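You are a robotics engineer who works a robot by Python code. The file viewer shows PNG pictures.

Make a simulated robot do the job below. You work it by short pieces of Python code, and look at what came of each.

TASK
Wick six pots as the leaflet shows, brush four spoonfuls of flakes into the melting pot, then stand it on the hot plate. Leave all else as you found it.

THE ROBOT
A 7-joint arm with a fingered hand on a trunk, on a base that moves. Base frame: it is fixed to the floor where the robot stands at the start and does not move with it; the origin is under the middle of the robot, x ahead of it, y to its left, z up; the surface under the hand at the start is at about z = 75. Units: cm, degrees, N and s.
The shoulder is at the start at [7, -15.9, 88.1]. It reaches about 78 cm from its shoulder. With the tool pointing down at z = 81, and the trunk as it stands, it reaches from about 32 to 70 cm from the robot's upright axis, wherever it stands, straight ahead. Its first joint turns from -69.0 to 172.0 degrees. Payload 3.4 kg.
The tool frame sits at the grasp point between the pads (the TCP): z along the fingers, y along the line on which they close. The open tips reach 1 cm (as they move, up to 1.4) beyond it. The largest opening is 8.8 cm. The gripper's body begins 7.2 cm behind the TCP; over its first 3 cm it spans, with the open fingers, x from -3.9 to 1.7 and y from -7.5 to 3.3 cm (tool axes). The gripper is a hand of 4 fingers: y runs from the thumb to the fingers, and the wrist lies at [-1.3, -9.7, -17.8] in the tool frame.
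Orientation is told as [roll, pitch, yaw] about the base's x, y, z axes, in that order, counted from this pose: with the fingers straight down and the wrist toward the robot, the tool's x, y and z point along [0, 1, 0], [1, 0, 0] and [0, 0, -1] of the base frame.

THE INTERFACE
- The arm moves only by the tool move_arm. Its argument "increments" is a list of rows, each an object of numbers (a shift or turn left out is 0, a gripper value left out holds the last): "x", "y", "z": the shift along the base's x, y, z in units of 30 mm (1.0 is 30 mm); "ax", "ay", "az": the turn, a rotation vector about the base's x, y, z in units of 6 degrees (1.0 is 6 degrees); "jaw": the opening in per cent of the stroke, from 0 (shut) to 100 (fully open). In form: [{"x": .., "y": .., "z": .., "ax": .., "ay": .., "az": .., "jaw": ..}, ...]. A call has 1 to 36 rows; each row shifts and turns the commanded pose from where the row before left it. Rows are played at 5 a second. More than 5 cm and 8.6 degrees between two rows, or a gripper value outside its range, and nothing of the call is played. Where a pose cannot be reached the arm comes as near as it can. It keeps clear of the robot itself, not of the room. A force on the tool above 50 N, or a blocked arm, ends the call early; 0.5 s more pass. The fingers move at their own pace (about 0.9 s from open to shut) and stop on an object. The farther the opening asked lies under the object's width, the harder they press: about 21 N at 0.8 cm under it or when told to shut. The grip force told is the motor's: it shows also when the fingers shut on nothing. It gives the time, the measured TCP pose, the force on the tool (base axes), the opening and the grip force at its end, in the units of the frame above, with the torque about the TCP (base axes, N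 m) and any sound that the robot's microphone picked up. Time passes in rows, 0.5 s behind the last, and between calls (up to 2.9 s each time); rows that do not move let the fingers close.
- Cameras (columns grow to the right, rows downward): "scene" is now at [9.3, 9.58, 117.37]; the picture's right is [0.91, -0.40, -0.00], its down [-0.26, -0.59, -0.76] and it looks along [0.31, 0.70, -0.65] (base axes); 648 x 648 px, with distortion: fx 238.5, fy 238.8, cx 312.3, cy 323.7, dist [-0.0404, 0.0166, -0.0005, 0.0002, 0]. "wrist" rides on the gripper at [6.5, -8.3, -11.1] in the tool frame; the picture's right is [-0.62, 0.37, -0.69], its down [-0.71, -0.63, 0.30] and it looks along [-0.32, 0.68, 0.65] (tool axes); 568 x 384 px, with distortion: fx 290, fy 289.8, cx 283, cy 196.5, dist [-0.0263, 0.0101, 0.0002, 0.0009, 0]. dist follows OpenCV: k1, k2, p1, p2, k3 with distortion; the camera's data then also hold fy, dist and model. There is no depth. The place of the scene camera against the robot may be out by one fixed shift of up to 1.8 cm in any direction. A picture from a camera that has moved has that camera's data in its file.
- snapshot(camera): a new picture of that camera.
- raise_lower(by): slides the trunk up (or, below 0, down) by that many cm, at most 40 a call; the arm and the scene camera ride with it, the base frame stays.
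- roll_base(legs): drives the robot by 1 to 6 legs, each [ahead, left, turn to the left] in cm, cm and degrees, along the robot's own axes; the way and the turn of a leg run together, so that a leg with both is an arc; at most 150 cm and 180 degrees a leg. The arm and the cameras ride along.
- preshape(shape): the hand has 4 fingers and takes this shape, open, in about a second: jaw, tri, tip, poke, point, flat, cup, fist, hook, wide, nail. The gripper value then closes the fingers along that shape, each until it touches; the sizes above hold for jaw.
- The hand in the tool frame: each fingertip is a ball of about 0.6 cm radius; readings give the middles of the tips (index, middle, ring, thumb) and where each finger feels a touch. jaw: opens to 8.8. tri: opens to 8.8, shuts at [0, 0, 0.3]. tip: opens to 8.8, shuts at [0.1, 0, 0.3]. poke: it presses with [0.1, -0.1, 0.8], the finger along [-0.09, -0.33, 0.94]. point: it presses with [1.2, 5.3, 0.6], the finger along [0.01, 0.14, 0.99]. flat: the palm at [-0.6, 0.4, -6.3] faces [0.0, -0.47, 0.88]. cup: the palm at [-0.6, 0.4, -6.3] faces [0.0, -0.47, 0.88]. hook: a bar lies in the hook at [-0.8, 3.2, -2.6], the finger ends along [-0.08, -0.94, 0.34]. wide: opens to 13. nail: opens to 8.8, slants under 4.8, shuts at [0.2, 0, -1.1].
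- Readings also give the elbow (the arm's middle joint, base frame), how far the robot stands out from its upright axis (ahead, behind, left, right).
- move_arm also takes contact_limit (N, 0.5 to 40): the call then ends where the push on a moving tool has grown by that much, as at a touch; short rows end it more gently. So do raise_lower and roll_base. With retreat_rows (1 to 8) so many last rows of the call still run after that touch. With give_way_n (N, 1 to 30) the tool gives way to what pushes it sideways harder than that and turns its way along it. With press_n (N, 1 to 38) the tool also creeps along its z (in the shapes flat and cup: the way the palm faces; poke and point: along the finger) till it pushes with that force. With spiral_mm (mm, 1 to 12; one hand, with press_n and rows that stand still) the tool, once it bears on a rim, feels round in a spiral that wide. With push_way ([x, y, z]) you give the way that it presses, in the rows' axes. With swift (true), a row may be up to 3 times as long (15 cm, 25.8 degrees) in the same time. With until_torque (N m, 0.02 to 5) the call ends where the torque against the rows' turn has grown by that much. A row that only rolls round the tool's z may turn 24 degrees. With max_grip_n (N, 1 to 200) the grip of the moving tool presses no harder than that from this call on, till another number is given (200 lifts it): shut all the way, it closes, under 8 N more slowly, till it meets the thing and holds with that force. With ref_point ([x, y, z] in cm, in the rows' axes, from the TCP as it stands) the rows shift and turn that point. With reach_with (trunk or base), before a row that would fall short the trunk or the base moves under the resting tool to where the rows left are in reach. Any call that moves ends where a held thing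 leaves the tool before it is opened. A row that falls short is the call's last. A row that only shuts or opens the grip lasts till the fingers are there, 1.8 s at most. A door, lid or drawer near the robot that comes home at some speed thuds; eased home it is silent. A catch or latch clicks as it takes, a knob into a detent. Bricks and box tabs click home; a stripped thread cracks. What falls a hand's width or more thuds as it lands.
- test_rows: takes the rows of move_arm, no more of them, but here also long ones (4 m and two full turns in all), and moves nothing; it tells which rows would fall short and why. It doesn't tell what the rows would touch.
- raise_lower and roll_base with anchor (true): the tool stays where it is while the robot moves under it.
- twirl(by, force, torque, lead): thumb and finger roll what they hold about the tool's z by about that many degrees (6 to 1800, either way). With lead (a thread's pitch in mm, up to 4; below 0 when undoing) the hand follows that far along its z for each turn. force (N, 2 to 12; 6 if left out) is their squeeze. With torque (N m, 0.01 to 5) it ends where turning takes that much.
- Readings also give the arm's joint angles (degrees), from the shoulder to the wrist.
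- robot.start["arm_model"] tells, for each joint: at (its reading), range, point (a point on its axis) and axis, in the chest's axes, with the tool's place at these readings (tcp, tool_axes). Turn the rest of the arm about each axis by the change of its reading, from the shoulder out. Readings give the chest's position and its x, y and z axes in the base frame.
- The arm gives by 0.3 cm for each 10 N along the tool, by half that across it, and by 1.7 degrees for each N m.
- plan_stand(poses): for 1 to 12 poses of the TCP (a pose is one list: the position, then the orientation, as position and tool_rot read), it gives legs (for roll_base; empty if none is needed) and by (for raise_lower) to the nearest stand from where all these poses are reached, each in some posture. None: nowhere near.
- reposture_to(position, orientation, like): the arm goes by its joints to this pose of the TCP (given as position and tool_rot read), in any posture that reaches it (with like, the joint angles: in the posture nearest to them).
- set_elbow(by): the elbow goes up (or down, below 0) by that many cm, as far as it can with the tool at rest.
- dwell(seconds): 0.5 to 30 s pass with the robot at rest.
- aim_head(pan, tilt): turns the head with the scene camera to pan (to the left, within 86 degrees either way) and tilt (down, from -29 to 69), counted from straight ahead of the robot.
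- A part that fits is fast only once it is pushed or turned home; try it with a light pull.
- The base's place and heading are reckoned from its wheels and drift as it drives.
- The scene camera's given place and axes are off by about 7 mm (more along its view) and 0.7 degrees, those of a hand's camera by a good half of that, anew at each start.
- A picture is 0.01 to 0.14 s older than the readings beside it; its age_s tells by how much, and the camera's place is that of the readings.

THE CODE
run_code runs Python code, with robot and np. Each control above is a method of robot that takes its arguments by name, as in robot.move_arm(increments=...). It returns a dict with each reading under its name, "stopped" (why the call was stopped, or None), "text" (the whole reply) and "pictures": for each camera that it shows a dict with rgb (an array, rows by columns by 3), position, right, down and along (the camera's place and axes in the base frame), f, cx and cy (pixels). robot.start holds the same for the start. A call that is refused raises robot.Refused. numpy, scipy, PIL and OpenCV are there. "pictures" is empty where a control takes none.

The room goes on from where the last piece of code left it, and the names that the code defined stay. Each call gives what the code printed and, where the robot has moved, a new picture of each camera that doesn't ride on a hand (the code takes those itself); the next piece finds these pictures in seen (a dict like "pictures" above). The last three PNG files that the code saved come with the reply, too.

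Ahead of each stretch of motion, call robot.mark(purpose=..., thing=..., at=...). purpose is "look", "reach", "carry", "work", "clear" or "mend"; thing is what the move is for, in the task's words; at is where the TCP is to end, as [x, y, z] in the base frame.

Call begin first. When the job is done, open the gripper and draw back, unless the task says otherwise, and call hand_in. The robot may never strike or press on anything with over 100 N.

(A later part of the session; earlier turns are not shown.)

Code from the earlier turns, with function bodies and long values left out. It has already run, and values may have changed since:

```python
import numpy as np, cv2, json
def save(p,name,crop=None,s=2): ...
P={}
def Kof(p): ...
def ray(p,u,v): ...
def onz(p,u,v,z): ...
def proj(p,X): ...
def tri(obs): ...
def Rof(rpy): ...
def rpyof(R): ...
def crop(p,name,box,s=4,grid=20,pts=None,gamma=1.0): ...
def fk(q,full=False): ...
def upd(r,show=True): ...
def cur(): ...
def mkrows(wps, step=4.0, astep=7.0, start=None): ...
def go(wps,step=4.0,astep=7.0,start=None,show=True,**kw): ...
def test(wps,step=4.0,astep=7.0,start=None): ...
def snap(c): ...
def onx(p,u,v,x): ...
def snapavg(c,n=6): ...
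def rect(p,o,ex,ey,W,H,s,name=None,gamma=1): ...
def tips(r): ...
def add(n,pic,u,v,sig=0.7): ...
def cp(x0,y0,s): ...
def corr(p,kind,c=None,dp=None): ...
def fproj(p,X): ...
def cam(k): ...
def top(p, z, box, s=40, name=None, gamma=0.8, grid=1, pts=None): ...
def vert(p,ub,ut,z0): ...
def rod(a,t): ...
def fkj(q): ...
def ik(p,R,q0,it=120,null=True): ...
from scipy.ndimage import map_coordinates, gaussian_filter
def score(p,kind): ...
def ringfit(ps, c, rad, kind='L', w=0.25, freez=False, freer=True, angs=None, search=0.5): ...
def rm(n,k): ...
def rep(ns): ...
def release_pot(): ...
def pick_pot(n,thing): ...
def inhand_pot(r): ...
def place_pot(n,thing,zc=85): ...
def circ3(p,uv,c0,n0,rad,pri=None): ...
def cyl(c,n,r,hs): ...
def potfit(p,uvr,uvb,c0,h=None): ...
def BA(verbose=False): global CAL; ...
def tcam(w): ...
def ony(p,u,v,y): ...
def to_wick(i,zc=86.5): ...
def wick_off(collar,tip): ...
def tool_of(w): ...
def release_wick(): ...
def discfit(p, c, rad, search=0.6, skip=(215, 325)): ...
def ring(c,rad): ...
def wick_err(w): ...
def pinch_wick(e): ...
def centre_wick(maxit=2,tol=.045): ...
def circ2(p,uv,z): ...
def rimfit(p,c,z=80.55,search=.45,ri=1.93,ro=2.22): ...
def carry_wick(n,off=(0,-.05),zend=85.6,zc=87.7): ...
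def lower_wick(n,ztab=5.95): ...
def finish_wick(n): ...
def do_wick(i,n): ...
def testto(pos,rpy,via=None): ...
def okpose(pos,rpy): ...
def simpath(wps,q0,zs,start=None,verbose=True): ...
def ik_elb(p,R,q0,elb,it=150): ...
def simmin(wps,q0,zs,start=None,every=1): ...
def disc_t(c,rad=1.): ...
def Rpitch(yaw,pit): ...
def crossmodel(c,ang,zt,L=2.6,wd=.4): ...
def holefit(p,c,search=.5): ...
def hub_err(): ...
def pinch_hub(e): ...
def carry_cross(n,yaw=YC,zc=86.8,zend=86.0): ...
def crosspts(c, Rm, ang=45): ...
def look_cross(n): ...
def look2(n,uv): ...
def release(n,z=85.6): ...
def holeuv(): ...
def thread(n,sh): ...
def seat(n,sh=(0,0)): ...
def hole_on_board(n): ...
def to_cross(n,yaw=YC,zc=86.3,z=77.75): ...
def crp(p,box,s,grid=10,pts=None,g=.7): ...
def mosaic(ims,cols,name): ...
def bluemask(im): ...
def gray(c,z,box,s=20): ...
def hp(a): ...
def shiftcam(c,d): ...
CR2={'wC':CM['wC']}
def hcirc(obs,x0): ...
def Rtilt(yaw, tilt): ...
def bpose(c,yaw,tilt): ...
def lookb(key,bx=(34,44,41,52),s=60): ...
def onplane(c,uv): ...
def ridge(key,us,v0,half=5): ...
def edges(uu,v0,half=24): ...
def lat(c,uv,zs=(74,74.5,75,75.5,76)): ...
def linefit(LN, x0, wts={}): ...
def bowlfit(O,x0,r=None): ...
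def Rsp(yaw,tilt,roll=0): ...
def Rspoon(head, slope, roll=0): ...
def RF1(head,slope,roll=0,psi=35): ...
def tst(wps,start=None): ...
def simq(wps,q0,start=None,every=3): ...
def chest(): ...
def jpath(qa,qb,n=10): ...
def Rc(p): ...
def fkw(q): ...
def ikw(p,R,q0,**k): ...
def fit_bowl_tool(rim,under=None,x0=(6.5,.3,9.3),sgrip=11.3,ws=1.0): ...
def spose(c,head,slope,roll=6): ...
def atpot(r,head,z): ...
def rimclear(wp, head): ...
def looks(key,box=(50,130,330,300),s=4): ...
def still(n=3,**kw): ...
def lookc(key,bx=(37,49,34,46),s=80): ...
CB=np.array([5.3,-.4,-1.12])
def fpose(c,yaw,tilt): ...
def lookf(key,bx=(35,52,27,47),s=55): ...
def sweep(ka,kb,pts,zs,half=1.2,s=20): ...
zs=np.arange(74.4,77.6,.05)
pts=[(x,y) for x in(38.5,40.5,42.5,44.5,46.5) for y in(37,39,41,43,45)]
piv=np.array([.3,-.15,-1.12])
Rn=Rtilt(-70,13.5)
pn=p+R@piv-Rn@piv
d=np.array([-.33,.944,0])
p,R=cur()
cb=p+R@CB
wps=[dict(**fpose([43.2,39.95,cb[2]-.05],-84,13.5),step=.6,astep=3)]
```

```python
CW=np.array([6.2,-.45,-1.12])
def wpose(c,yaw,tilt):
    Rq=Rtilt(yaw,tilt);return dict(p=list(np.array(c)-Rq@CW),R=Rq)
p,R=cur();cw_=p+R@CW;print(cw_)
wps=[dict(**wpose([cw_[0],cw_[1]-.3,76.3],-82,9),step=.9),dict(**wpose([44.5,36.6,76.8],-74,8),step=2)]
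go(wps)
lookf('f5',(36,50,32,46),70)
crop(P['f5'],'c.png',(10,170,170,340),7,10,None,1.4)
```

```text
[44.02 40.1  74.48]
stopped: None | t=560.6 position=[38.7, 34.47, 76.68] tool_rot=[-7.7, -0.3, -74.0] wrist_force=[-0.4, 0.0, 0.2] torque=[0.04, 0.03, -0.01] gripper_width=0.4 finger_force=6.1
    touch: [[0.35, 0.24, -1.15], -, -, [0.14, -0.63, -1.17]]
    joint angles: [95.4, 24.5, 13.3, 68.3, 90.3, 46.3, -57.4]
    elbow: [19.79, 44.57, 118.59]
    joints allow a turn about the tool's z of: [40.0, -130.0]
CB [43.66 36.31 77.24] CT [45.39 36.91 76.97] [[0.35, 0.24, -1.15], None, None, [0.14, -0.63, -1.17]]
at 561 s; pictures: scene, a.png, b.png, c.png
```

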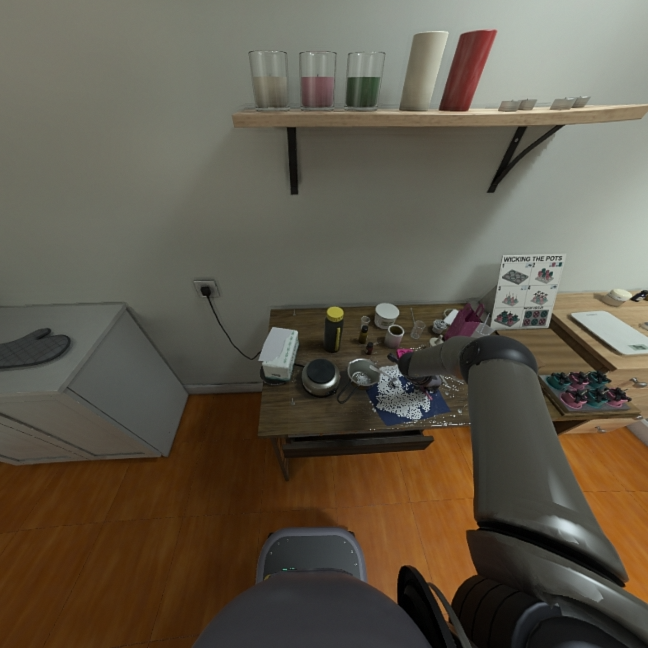

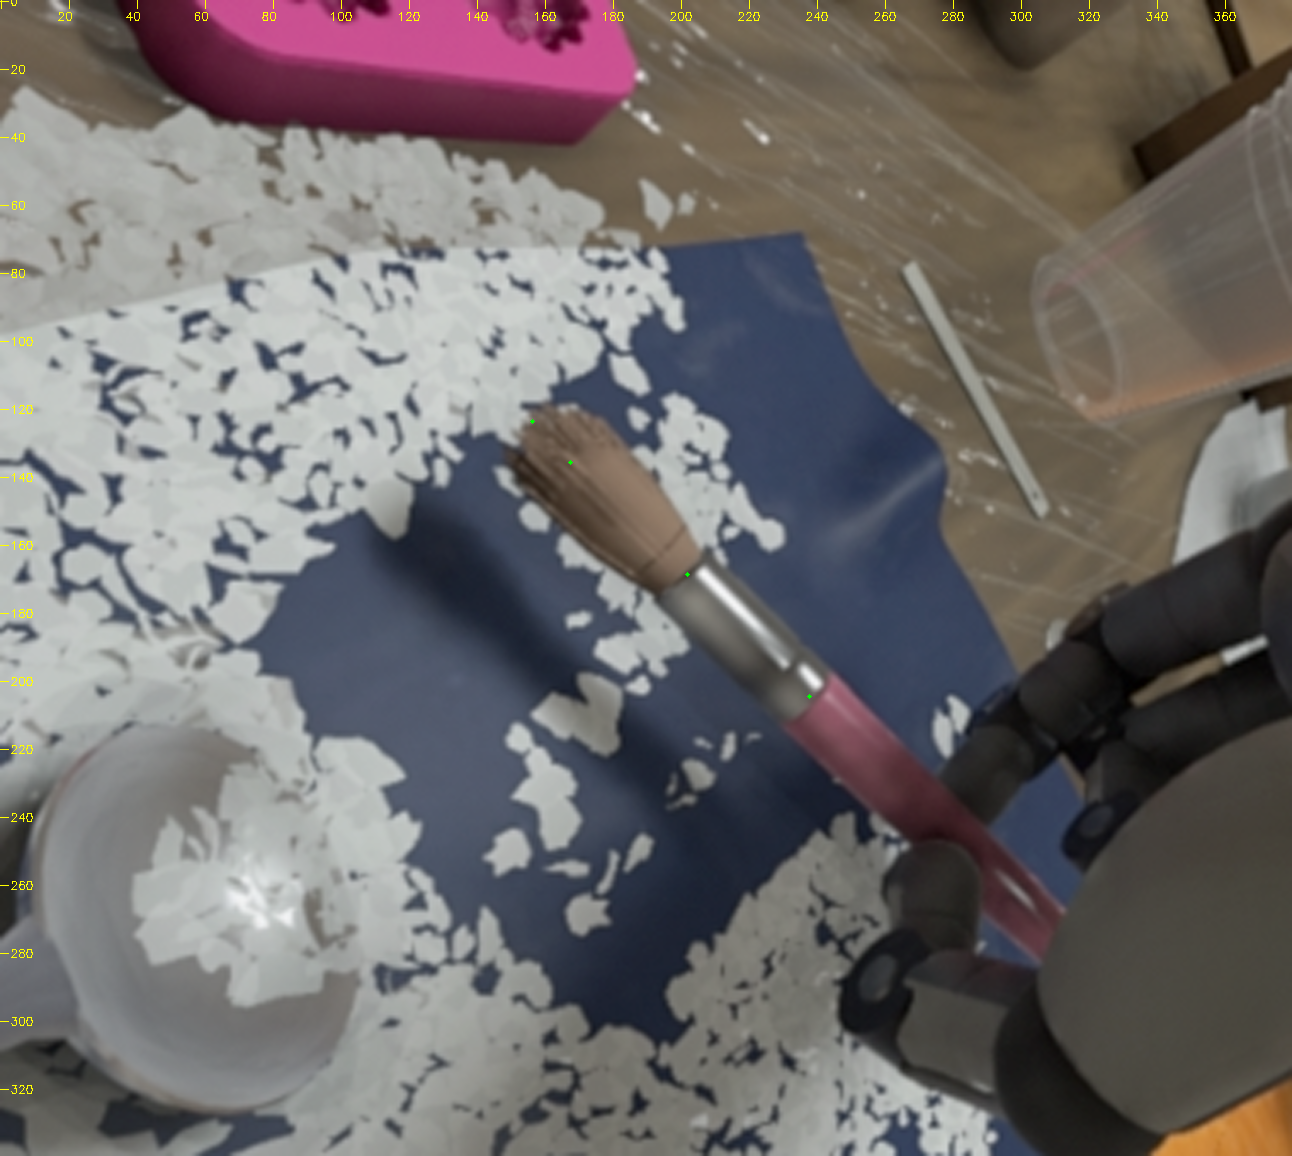

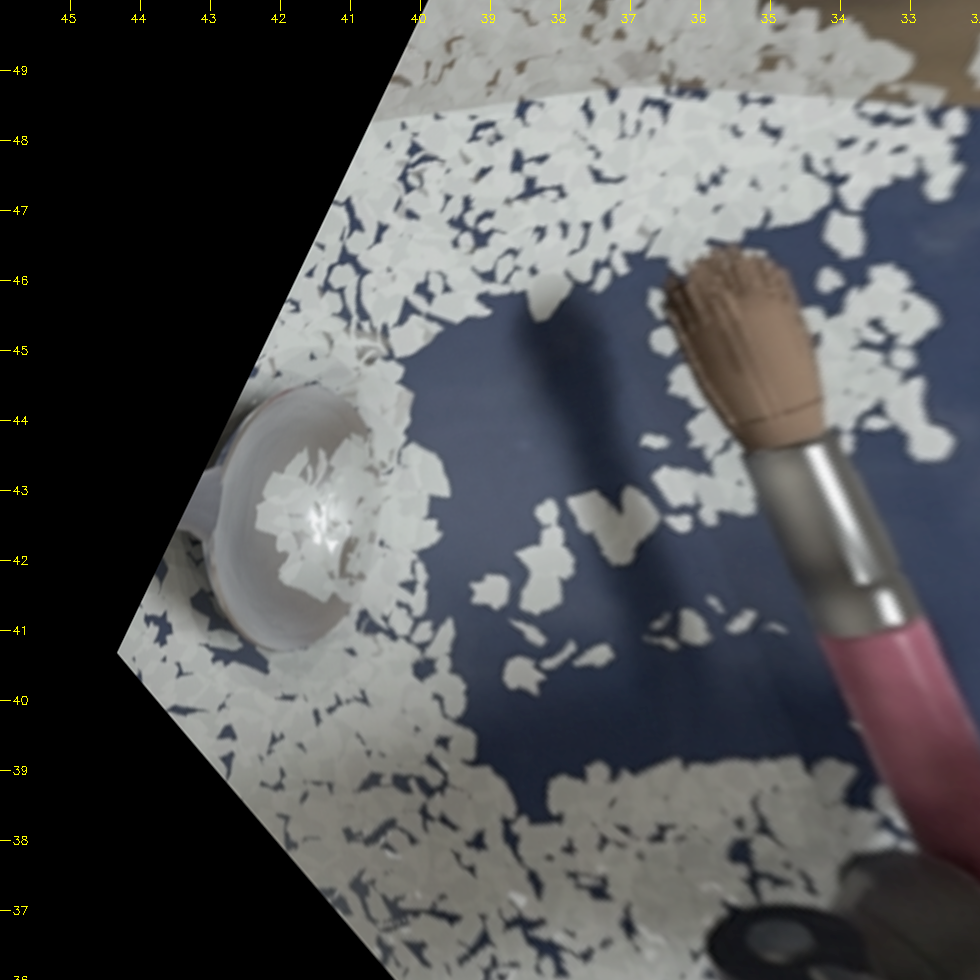

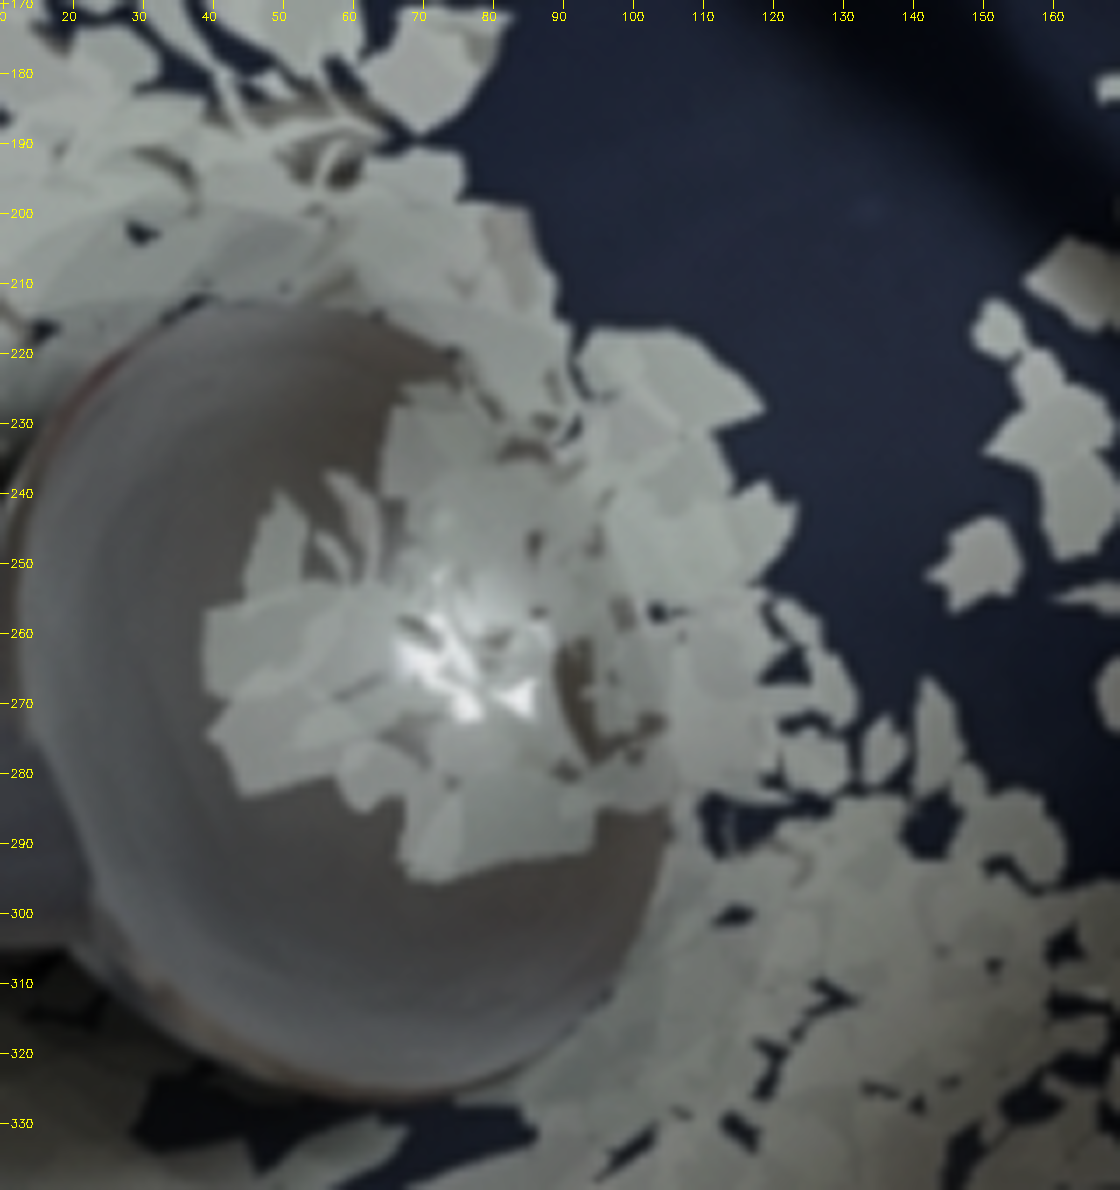

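```python
def stroke(a,ya,b,yb,z=74.62,tilt=13.5,step=1.2,hover=76.6,pre=None,last=1.0):
    a=np.array(a,float);b=np.array(b,float);u=(b-a)/np.linalg.norm(b-a);f=1-last/np.linalg.norm(b-a)
    wps=(pre or [])+[dict(**wpose([*a,hover],ya,tilt-4),step=3),dict(**wpose([*a,z],ya,tilt),step=.8),
         dict(**wpose([*(b-u*last),z],ya+(yb-ya)*f,tilt),step=step),dict(**wpose([*b,z],yb,tilt),step=.5)]
    return wps
wps=stroke([45.3,32.3],-72,[43.2,40.1],-80)
print(test(wps)['every row is in reach']);go(wps)
lookf('f6',(36,50,32,46),70)
```

```text
14 every row is in reach
fingertips at the last pose, as now bent (base frame): [[37.6, 38.0, 76.0], [37.3, 38.8, 79.9], [36.0, 38.7, 80.9], [37.2, 39.7, 76.1]]

stopped: None | t=567.7 position=[36.88, 38.45, 74.98] tool_rot=[-13.5, 0.2, -79.8] wrist_force=[0.6, -0.4, 0.3] torque=[-0.03, -0.02, -0.02] gripper_width=0.41 finger_force=5.9
    touch: [[0.28, 0.21, -1.07], -, -, [0.26, -0.75, -1.24]]
    joint angles: [90.3, 18.8, 16.2, 63.4, 99.7, 54.9, -59.0]
    elbow: [20.65, 47.54, 116.45]
    joints allow a turn about the tool's z of: [30.0, -140.0]
CB [42.28 39.83 74.82] CT [44.03 40.24 74.37] [[0.28, 0.21, -1.07], None, None, [0.26, -0.75, -1.24]]
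at 568 s; pictures: scene, a.png, b.png
```

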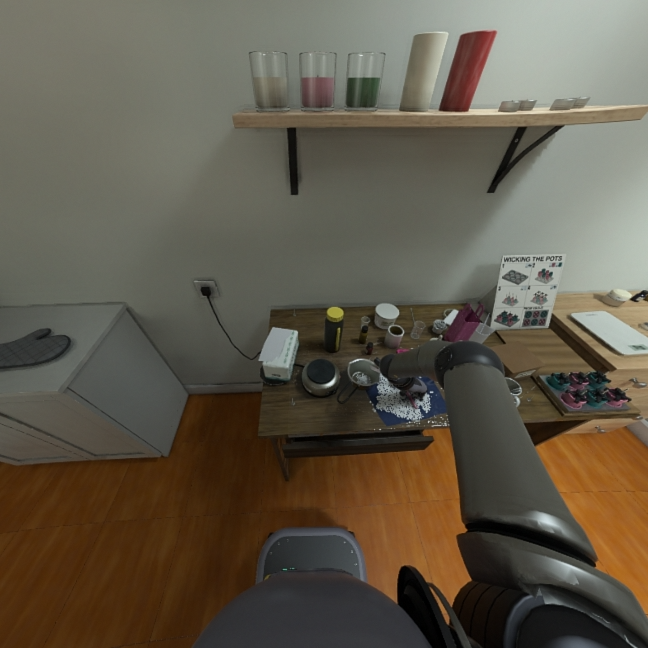

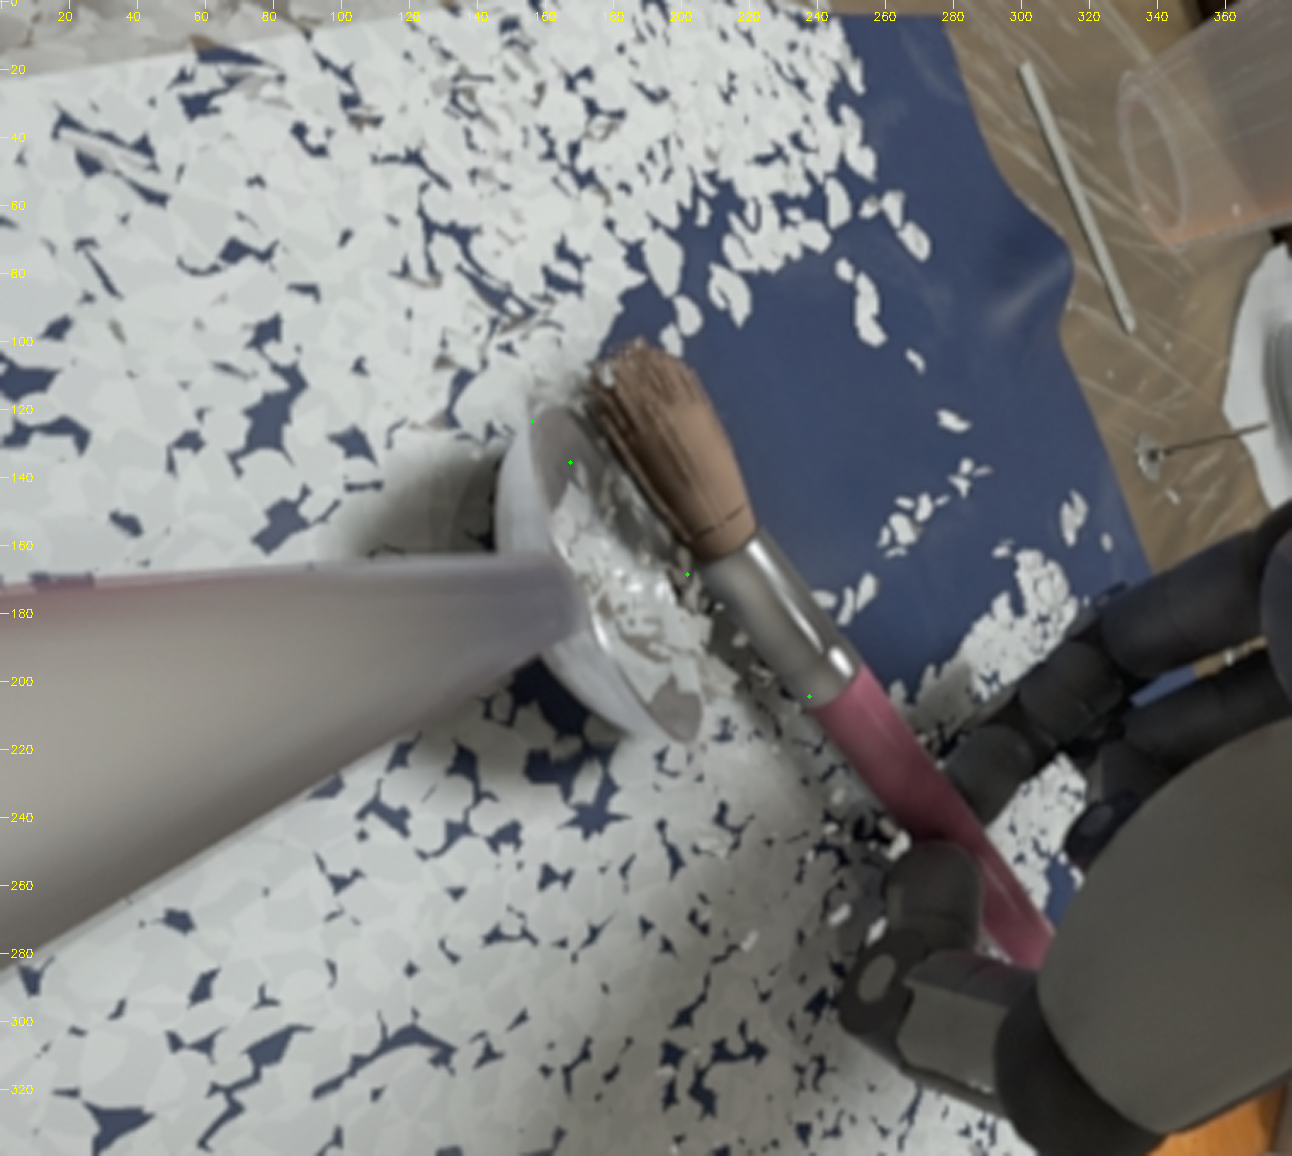

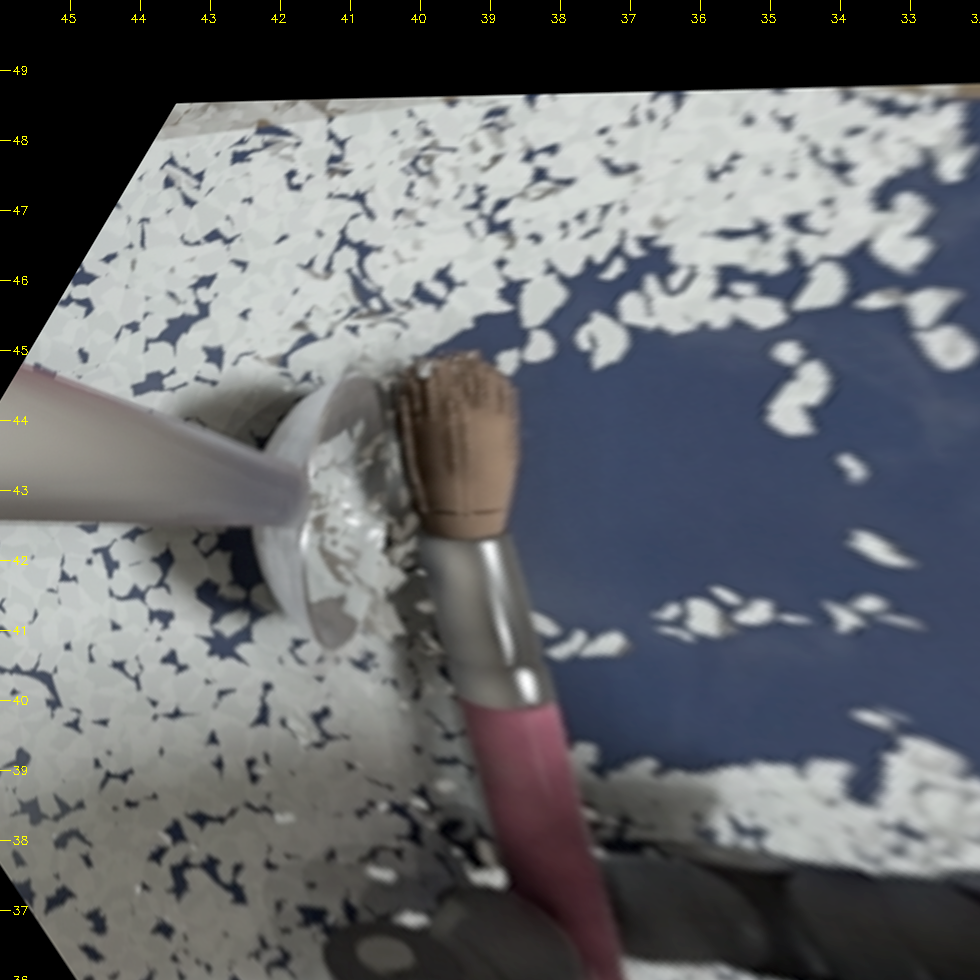

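```python
p,R=cur();cw_=p+R@CW;print(cw_)
wps=[dict(**wpose([cw_[0],cw_[1]-.4,76.3],-79,9),step=.9),dict(**wpose([44.6,37.2,76.8],-70,9),step=2)]
go(wps)
lookf('f7',(36,50,32,46),70)
c=CR2['f7'];uv=fproj(c,np.array([[42.9,41.7,76.]]))[0];print(uv)
crop(P['f7'],'c.png',(max(0,int(uv[0])-80),int(uv[1])-80,int(uv[0])+80,min(384,int(uv[1])+80)),7,10,None,1.4)
```

```text
[42.99 40.01 74.62]
stopped: None | t=572.5 position=[38.73, 34.74, 76.66] tool_rot=[-9.4, -0.2, -70.0] wrist_force=[0.5, -0.4, -0.4] torque=[-0.02, 0.01, 0.01] gripper_width=0.41 finger_force=6.2
    touch: [[0.34, 0.21, -1.08], -, -, [0.2, -0.75, -1.24]]
    joint angles: [95.1, 22.9, 11.9, 68.0, 90.4, 44.9, -60.1]
    elbow: [20.24, 45.42, 118.36]
    joints allow a turn about the tool's z of: [40.0, -130.0]
CB [43.82 36.94 76.86] CT [45.5  37.66 76.54] [[0.34, 0.21, -1.08], None, None, [0.2, -0.75, -1.24]]
[ 86.04 241.47]
at 573 s; pictures: scene, a.png, b.png, c.png
```

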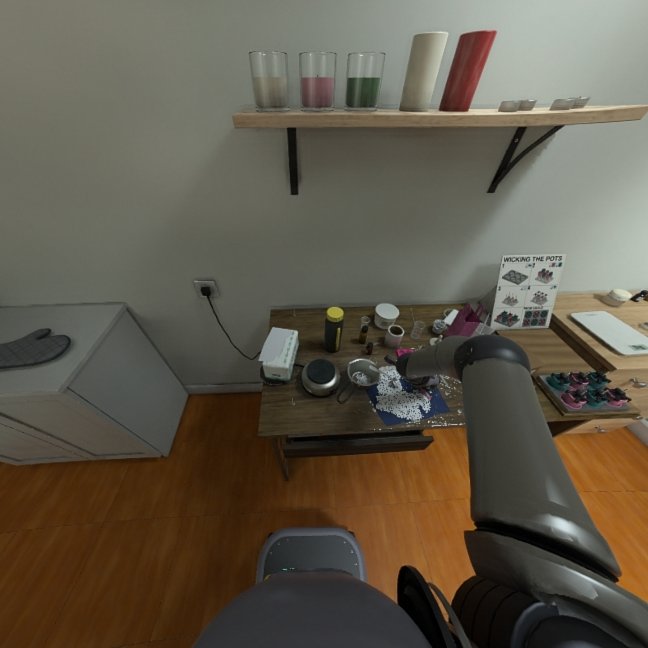

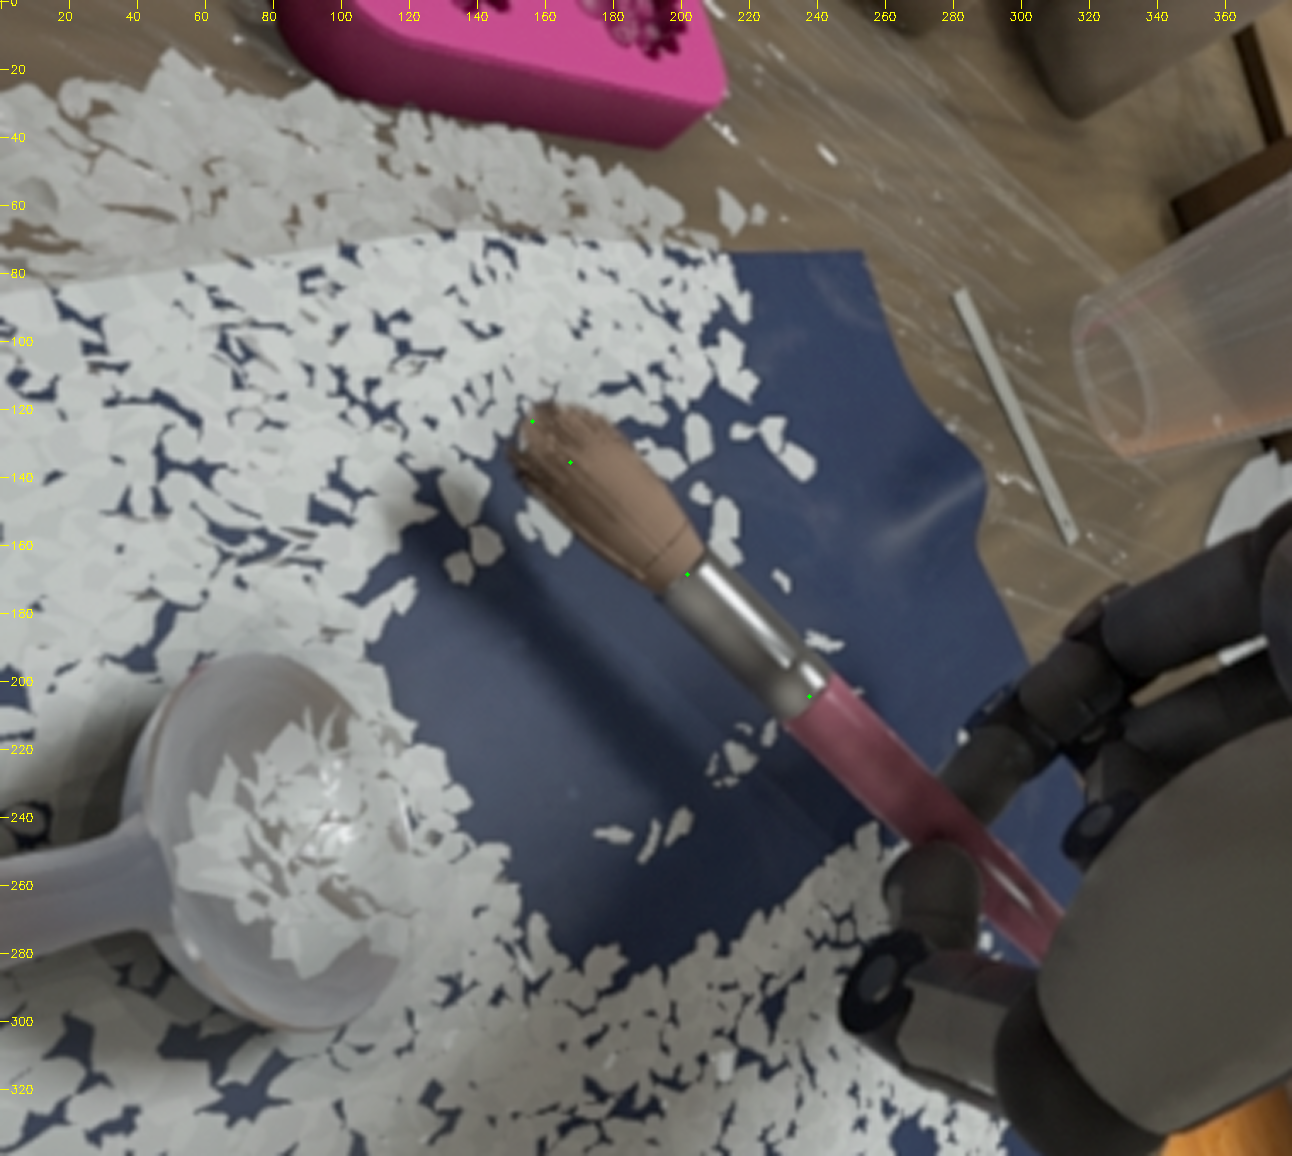

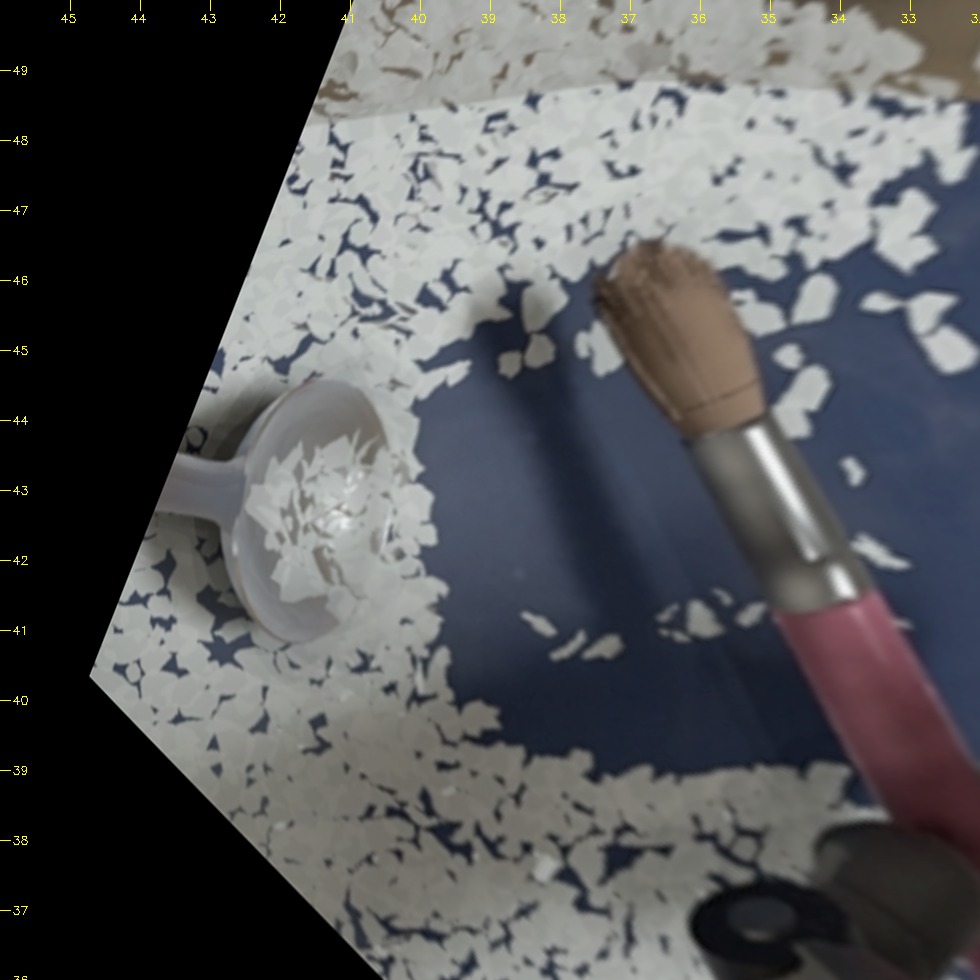

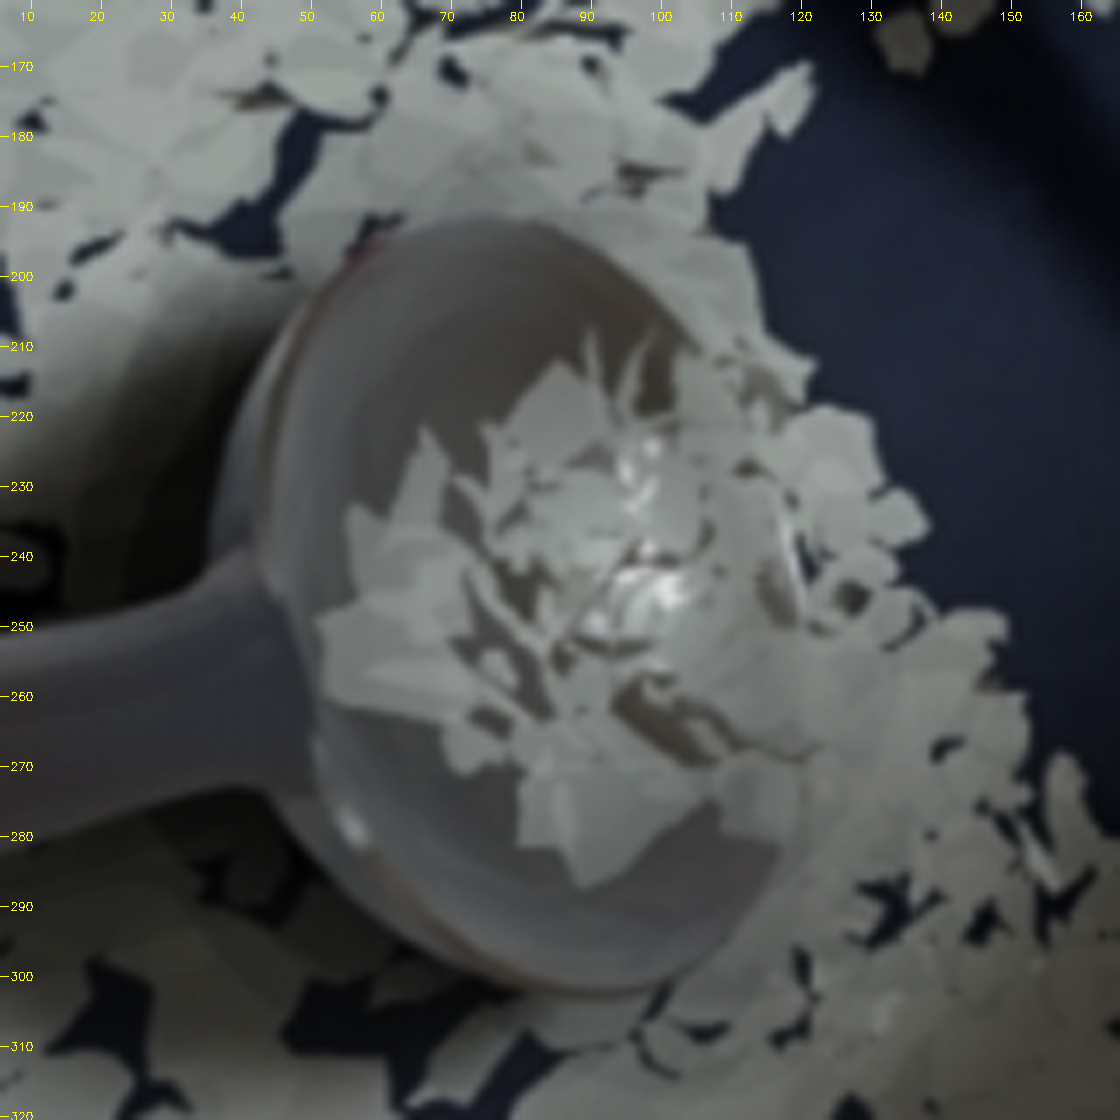

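```python
def path(pts,z=74.62,tilt=13.5,hover=76.6,step=1.2,pre=None):
    a=pts[0]
    wps=(pre or [])+[dict(**wpose([a[0],a[1],hover],a[2],tilt-4),step=3),dict(**wpose([a[0],a[1],z],a[2],tilt),step=.8)]
    for b in pts[1:]: wps.append(dict(**wpose([b[0],b[1],z],b[2],tilt),step=b[3] if len(b)>3 else step))
    return wps
wps=path([(48.0,32.2,-62),(47.3,35.8,-52),(45.3,38.4,-52),(43.7,39.5,-66,.9),(43.2,40.1,-75,.45)])
print(test(wps)['every row is in reach']);go(wps)
lookf('f8',(36,52,30,46),60)
```

```text
19 every row is in reach
fingertips at the last pose, as now bent (base frame): [[38.1, 37.6, 76.0], [37.8, 38.3, 79.9], [36.4, 38.2, 80.8], [37.6, 39.2, 76.1]]

stopped: None | t=580.6 position=[37.5, 38.09, 74.95] tool_rot=[-13.2, 0.4, -75.0] wrist_force=[0.5, 0.1, 0.2] torque=[0.0, 0.0, -0.04] gripper_width=0.41 finger_force=5.6
    touch: [[0.27, 0.11, -1.12], -, -, [0.22, -0.71, -1.22]]
    joint angles: [92.1, 18.9, 14.4, 65.6, 97.2, 51.7, -60.3]
    elbow: [20.92, 47.28, 116.62]
    joints allow a turn about the tool's z of: [30.0, -140.0]
CB [42.71 39.86 74.84] CT [44.42 40.42 74.4 ] [[0.27, 0.11, -1.12], None, None, [0.22, -0.71, -1.22]]
at 581 s; pictures: scene, a.png, b.png
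```

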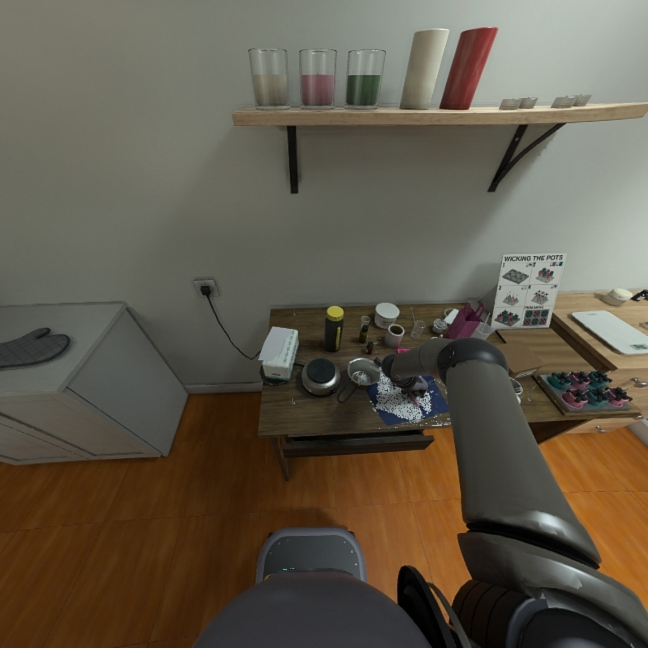

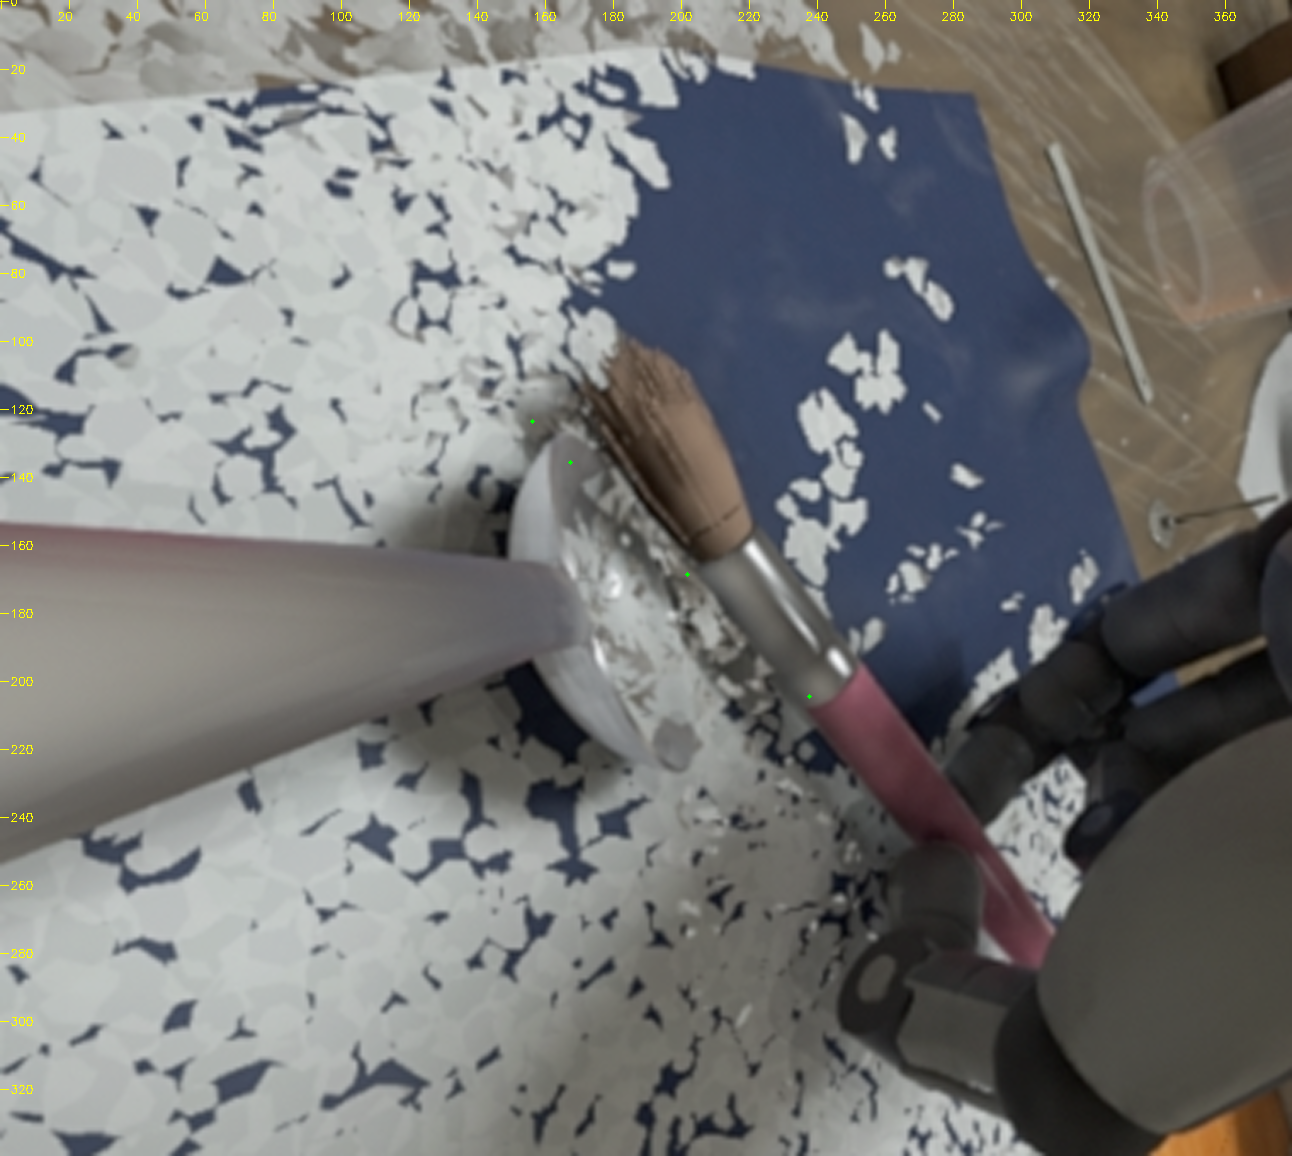

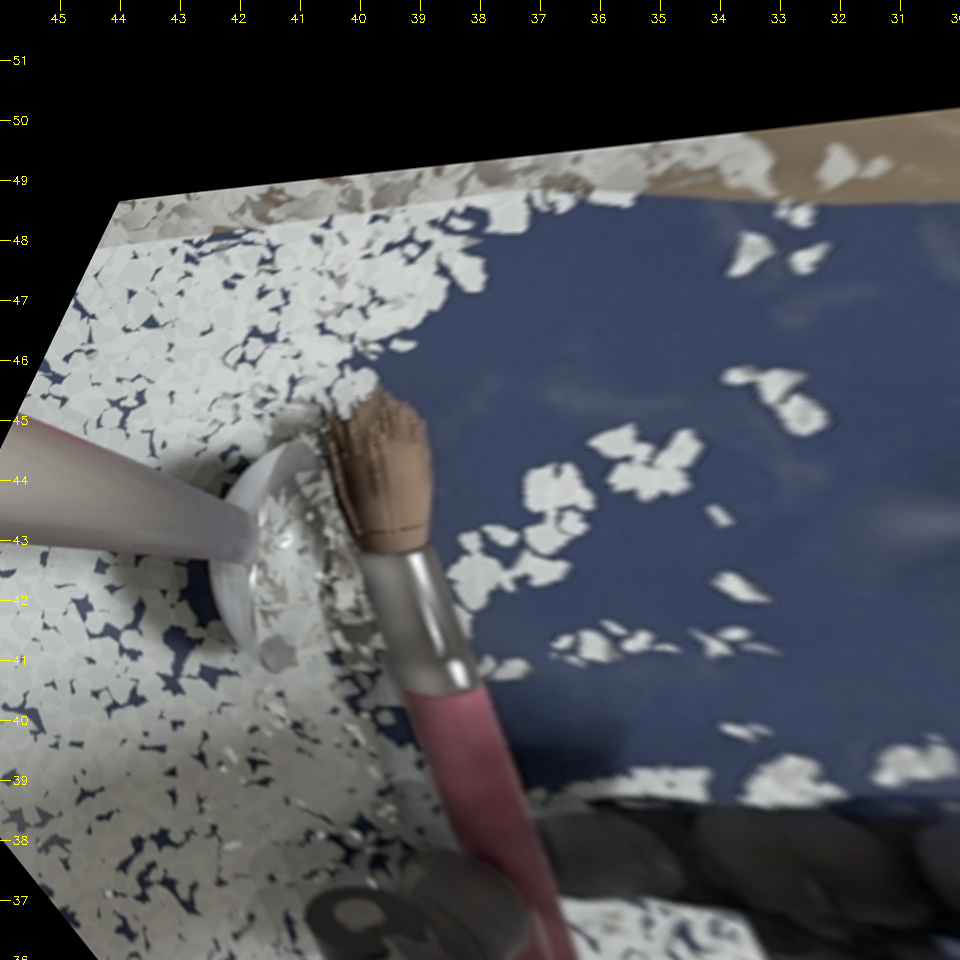

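```python
p,R=cur();cw_=p+R@CW
PB=np.array([31.0,51.6]);YB=-85
robot.mark(purpose='carry',thing='brush',at=[31.0,51.6,74.7])
wps=[dict(**wpose([cw_[0],cw_[1]-.4,76.3],-75,9),step=.7),dict(**wpose([42.0,38.6,79.3],-76,4),step=2)]
go(wps)
def lookload(key):
    w=snapavg('wrist',4);P[key]=w;CR2[key]=corr(w,'w')
    uv=fproj(CR2[key],np.array([LIP+[0,1.2,.8]]))[0]
    crop(w,'a.png',(0,0,568,384),2.4,50,None,.9)
    crop(w,'c.png',(max(0,int(uv[0])-70),max(0,int(uv[1])-70),min(568,int(uv[0])+70),min(384,int(uv[1])+70)),7,10,None,1.4)
LIP=np.array([42.9,40.5,75.2])
lookload('f9')
wps=[dict(p=[33,44,80],R=Rof([0,0,-80])),dict(p=[*PB,78.5],R=Rof([0,0,YB])),dict(p=[*PB,74.8],R=Rof([0,0,YB]))]
test(wps)
```

```text
stopped: None | t=583.5 position=[35.98, 36.65, 78.67] tool_rot=[-4.0, -0.4, -76.2] wrist_force=[0.2, 0.6, -0.2] torque=[0.04, 0.01, 0.0] gripper_width=0.41 finger_force=6.0
    touch: [[0.32, 0.18, -1.08], -, -, [0.19, -0.74, -1.25]]
    joint angles: [104.8, 22.4, 7.2, 84.3, 84.8, 43.9, -41.0]
    elbow: [19.85, 45.3, 122.55]
    joints allow a turn about the tool's z of: [70.0, -160.0]
7 every row is in reach
fingertips at the last pose, as now bent (base frame): [[31.3, 50.9, 75.9], [30.3, 51.6, 79.7], [28.7, 51.7, 80.3], [31.1, 52.6, 76.0]]
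at 585 s; pictures: scene, a.png, c.png
```

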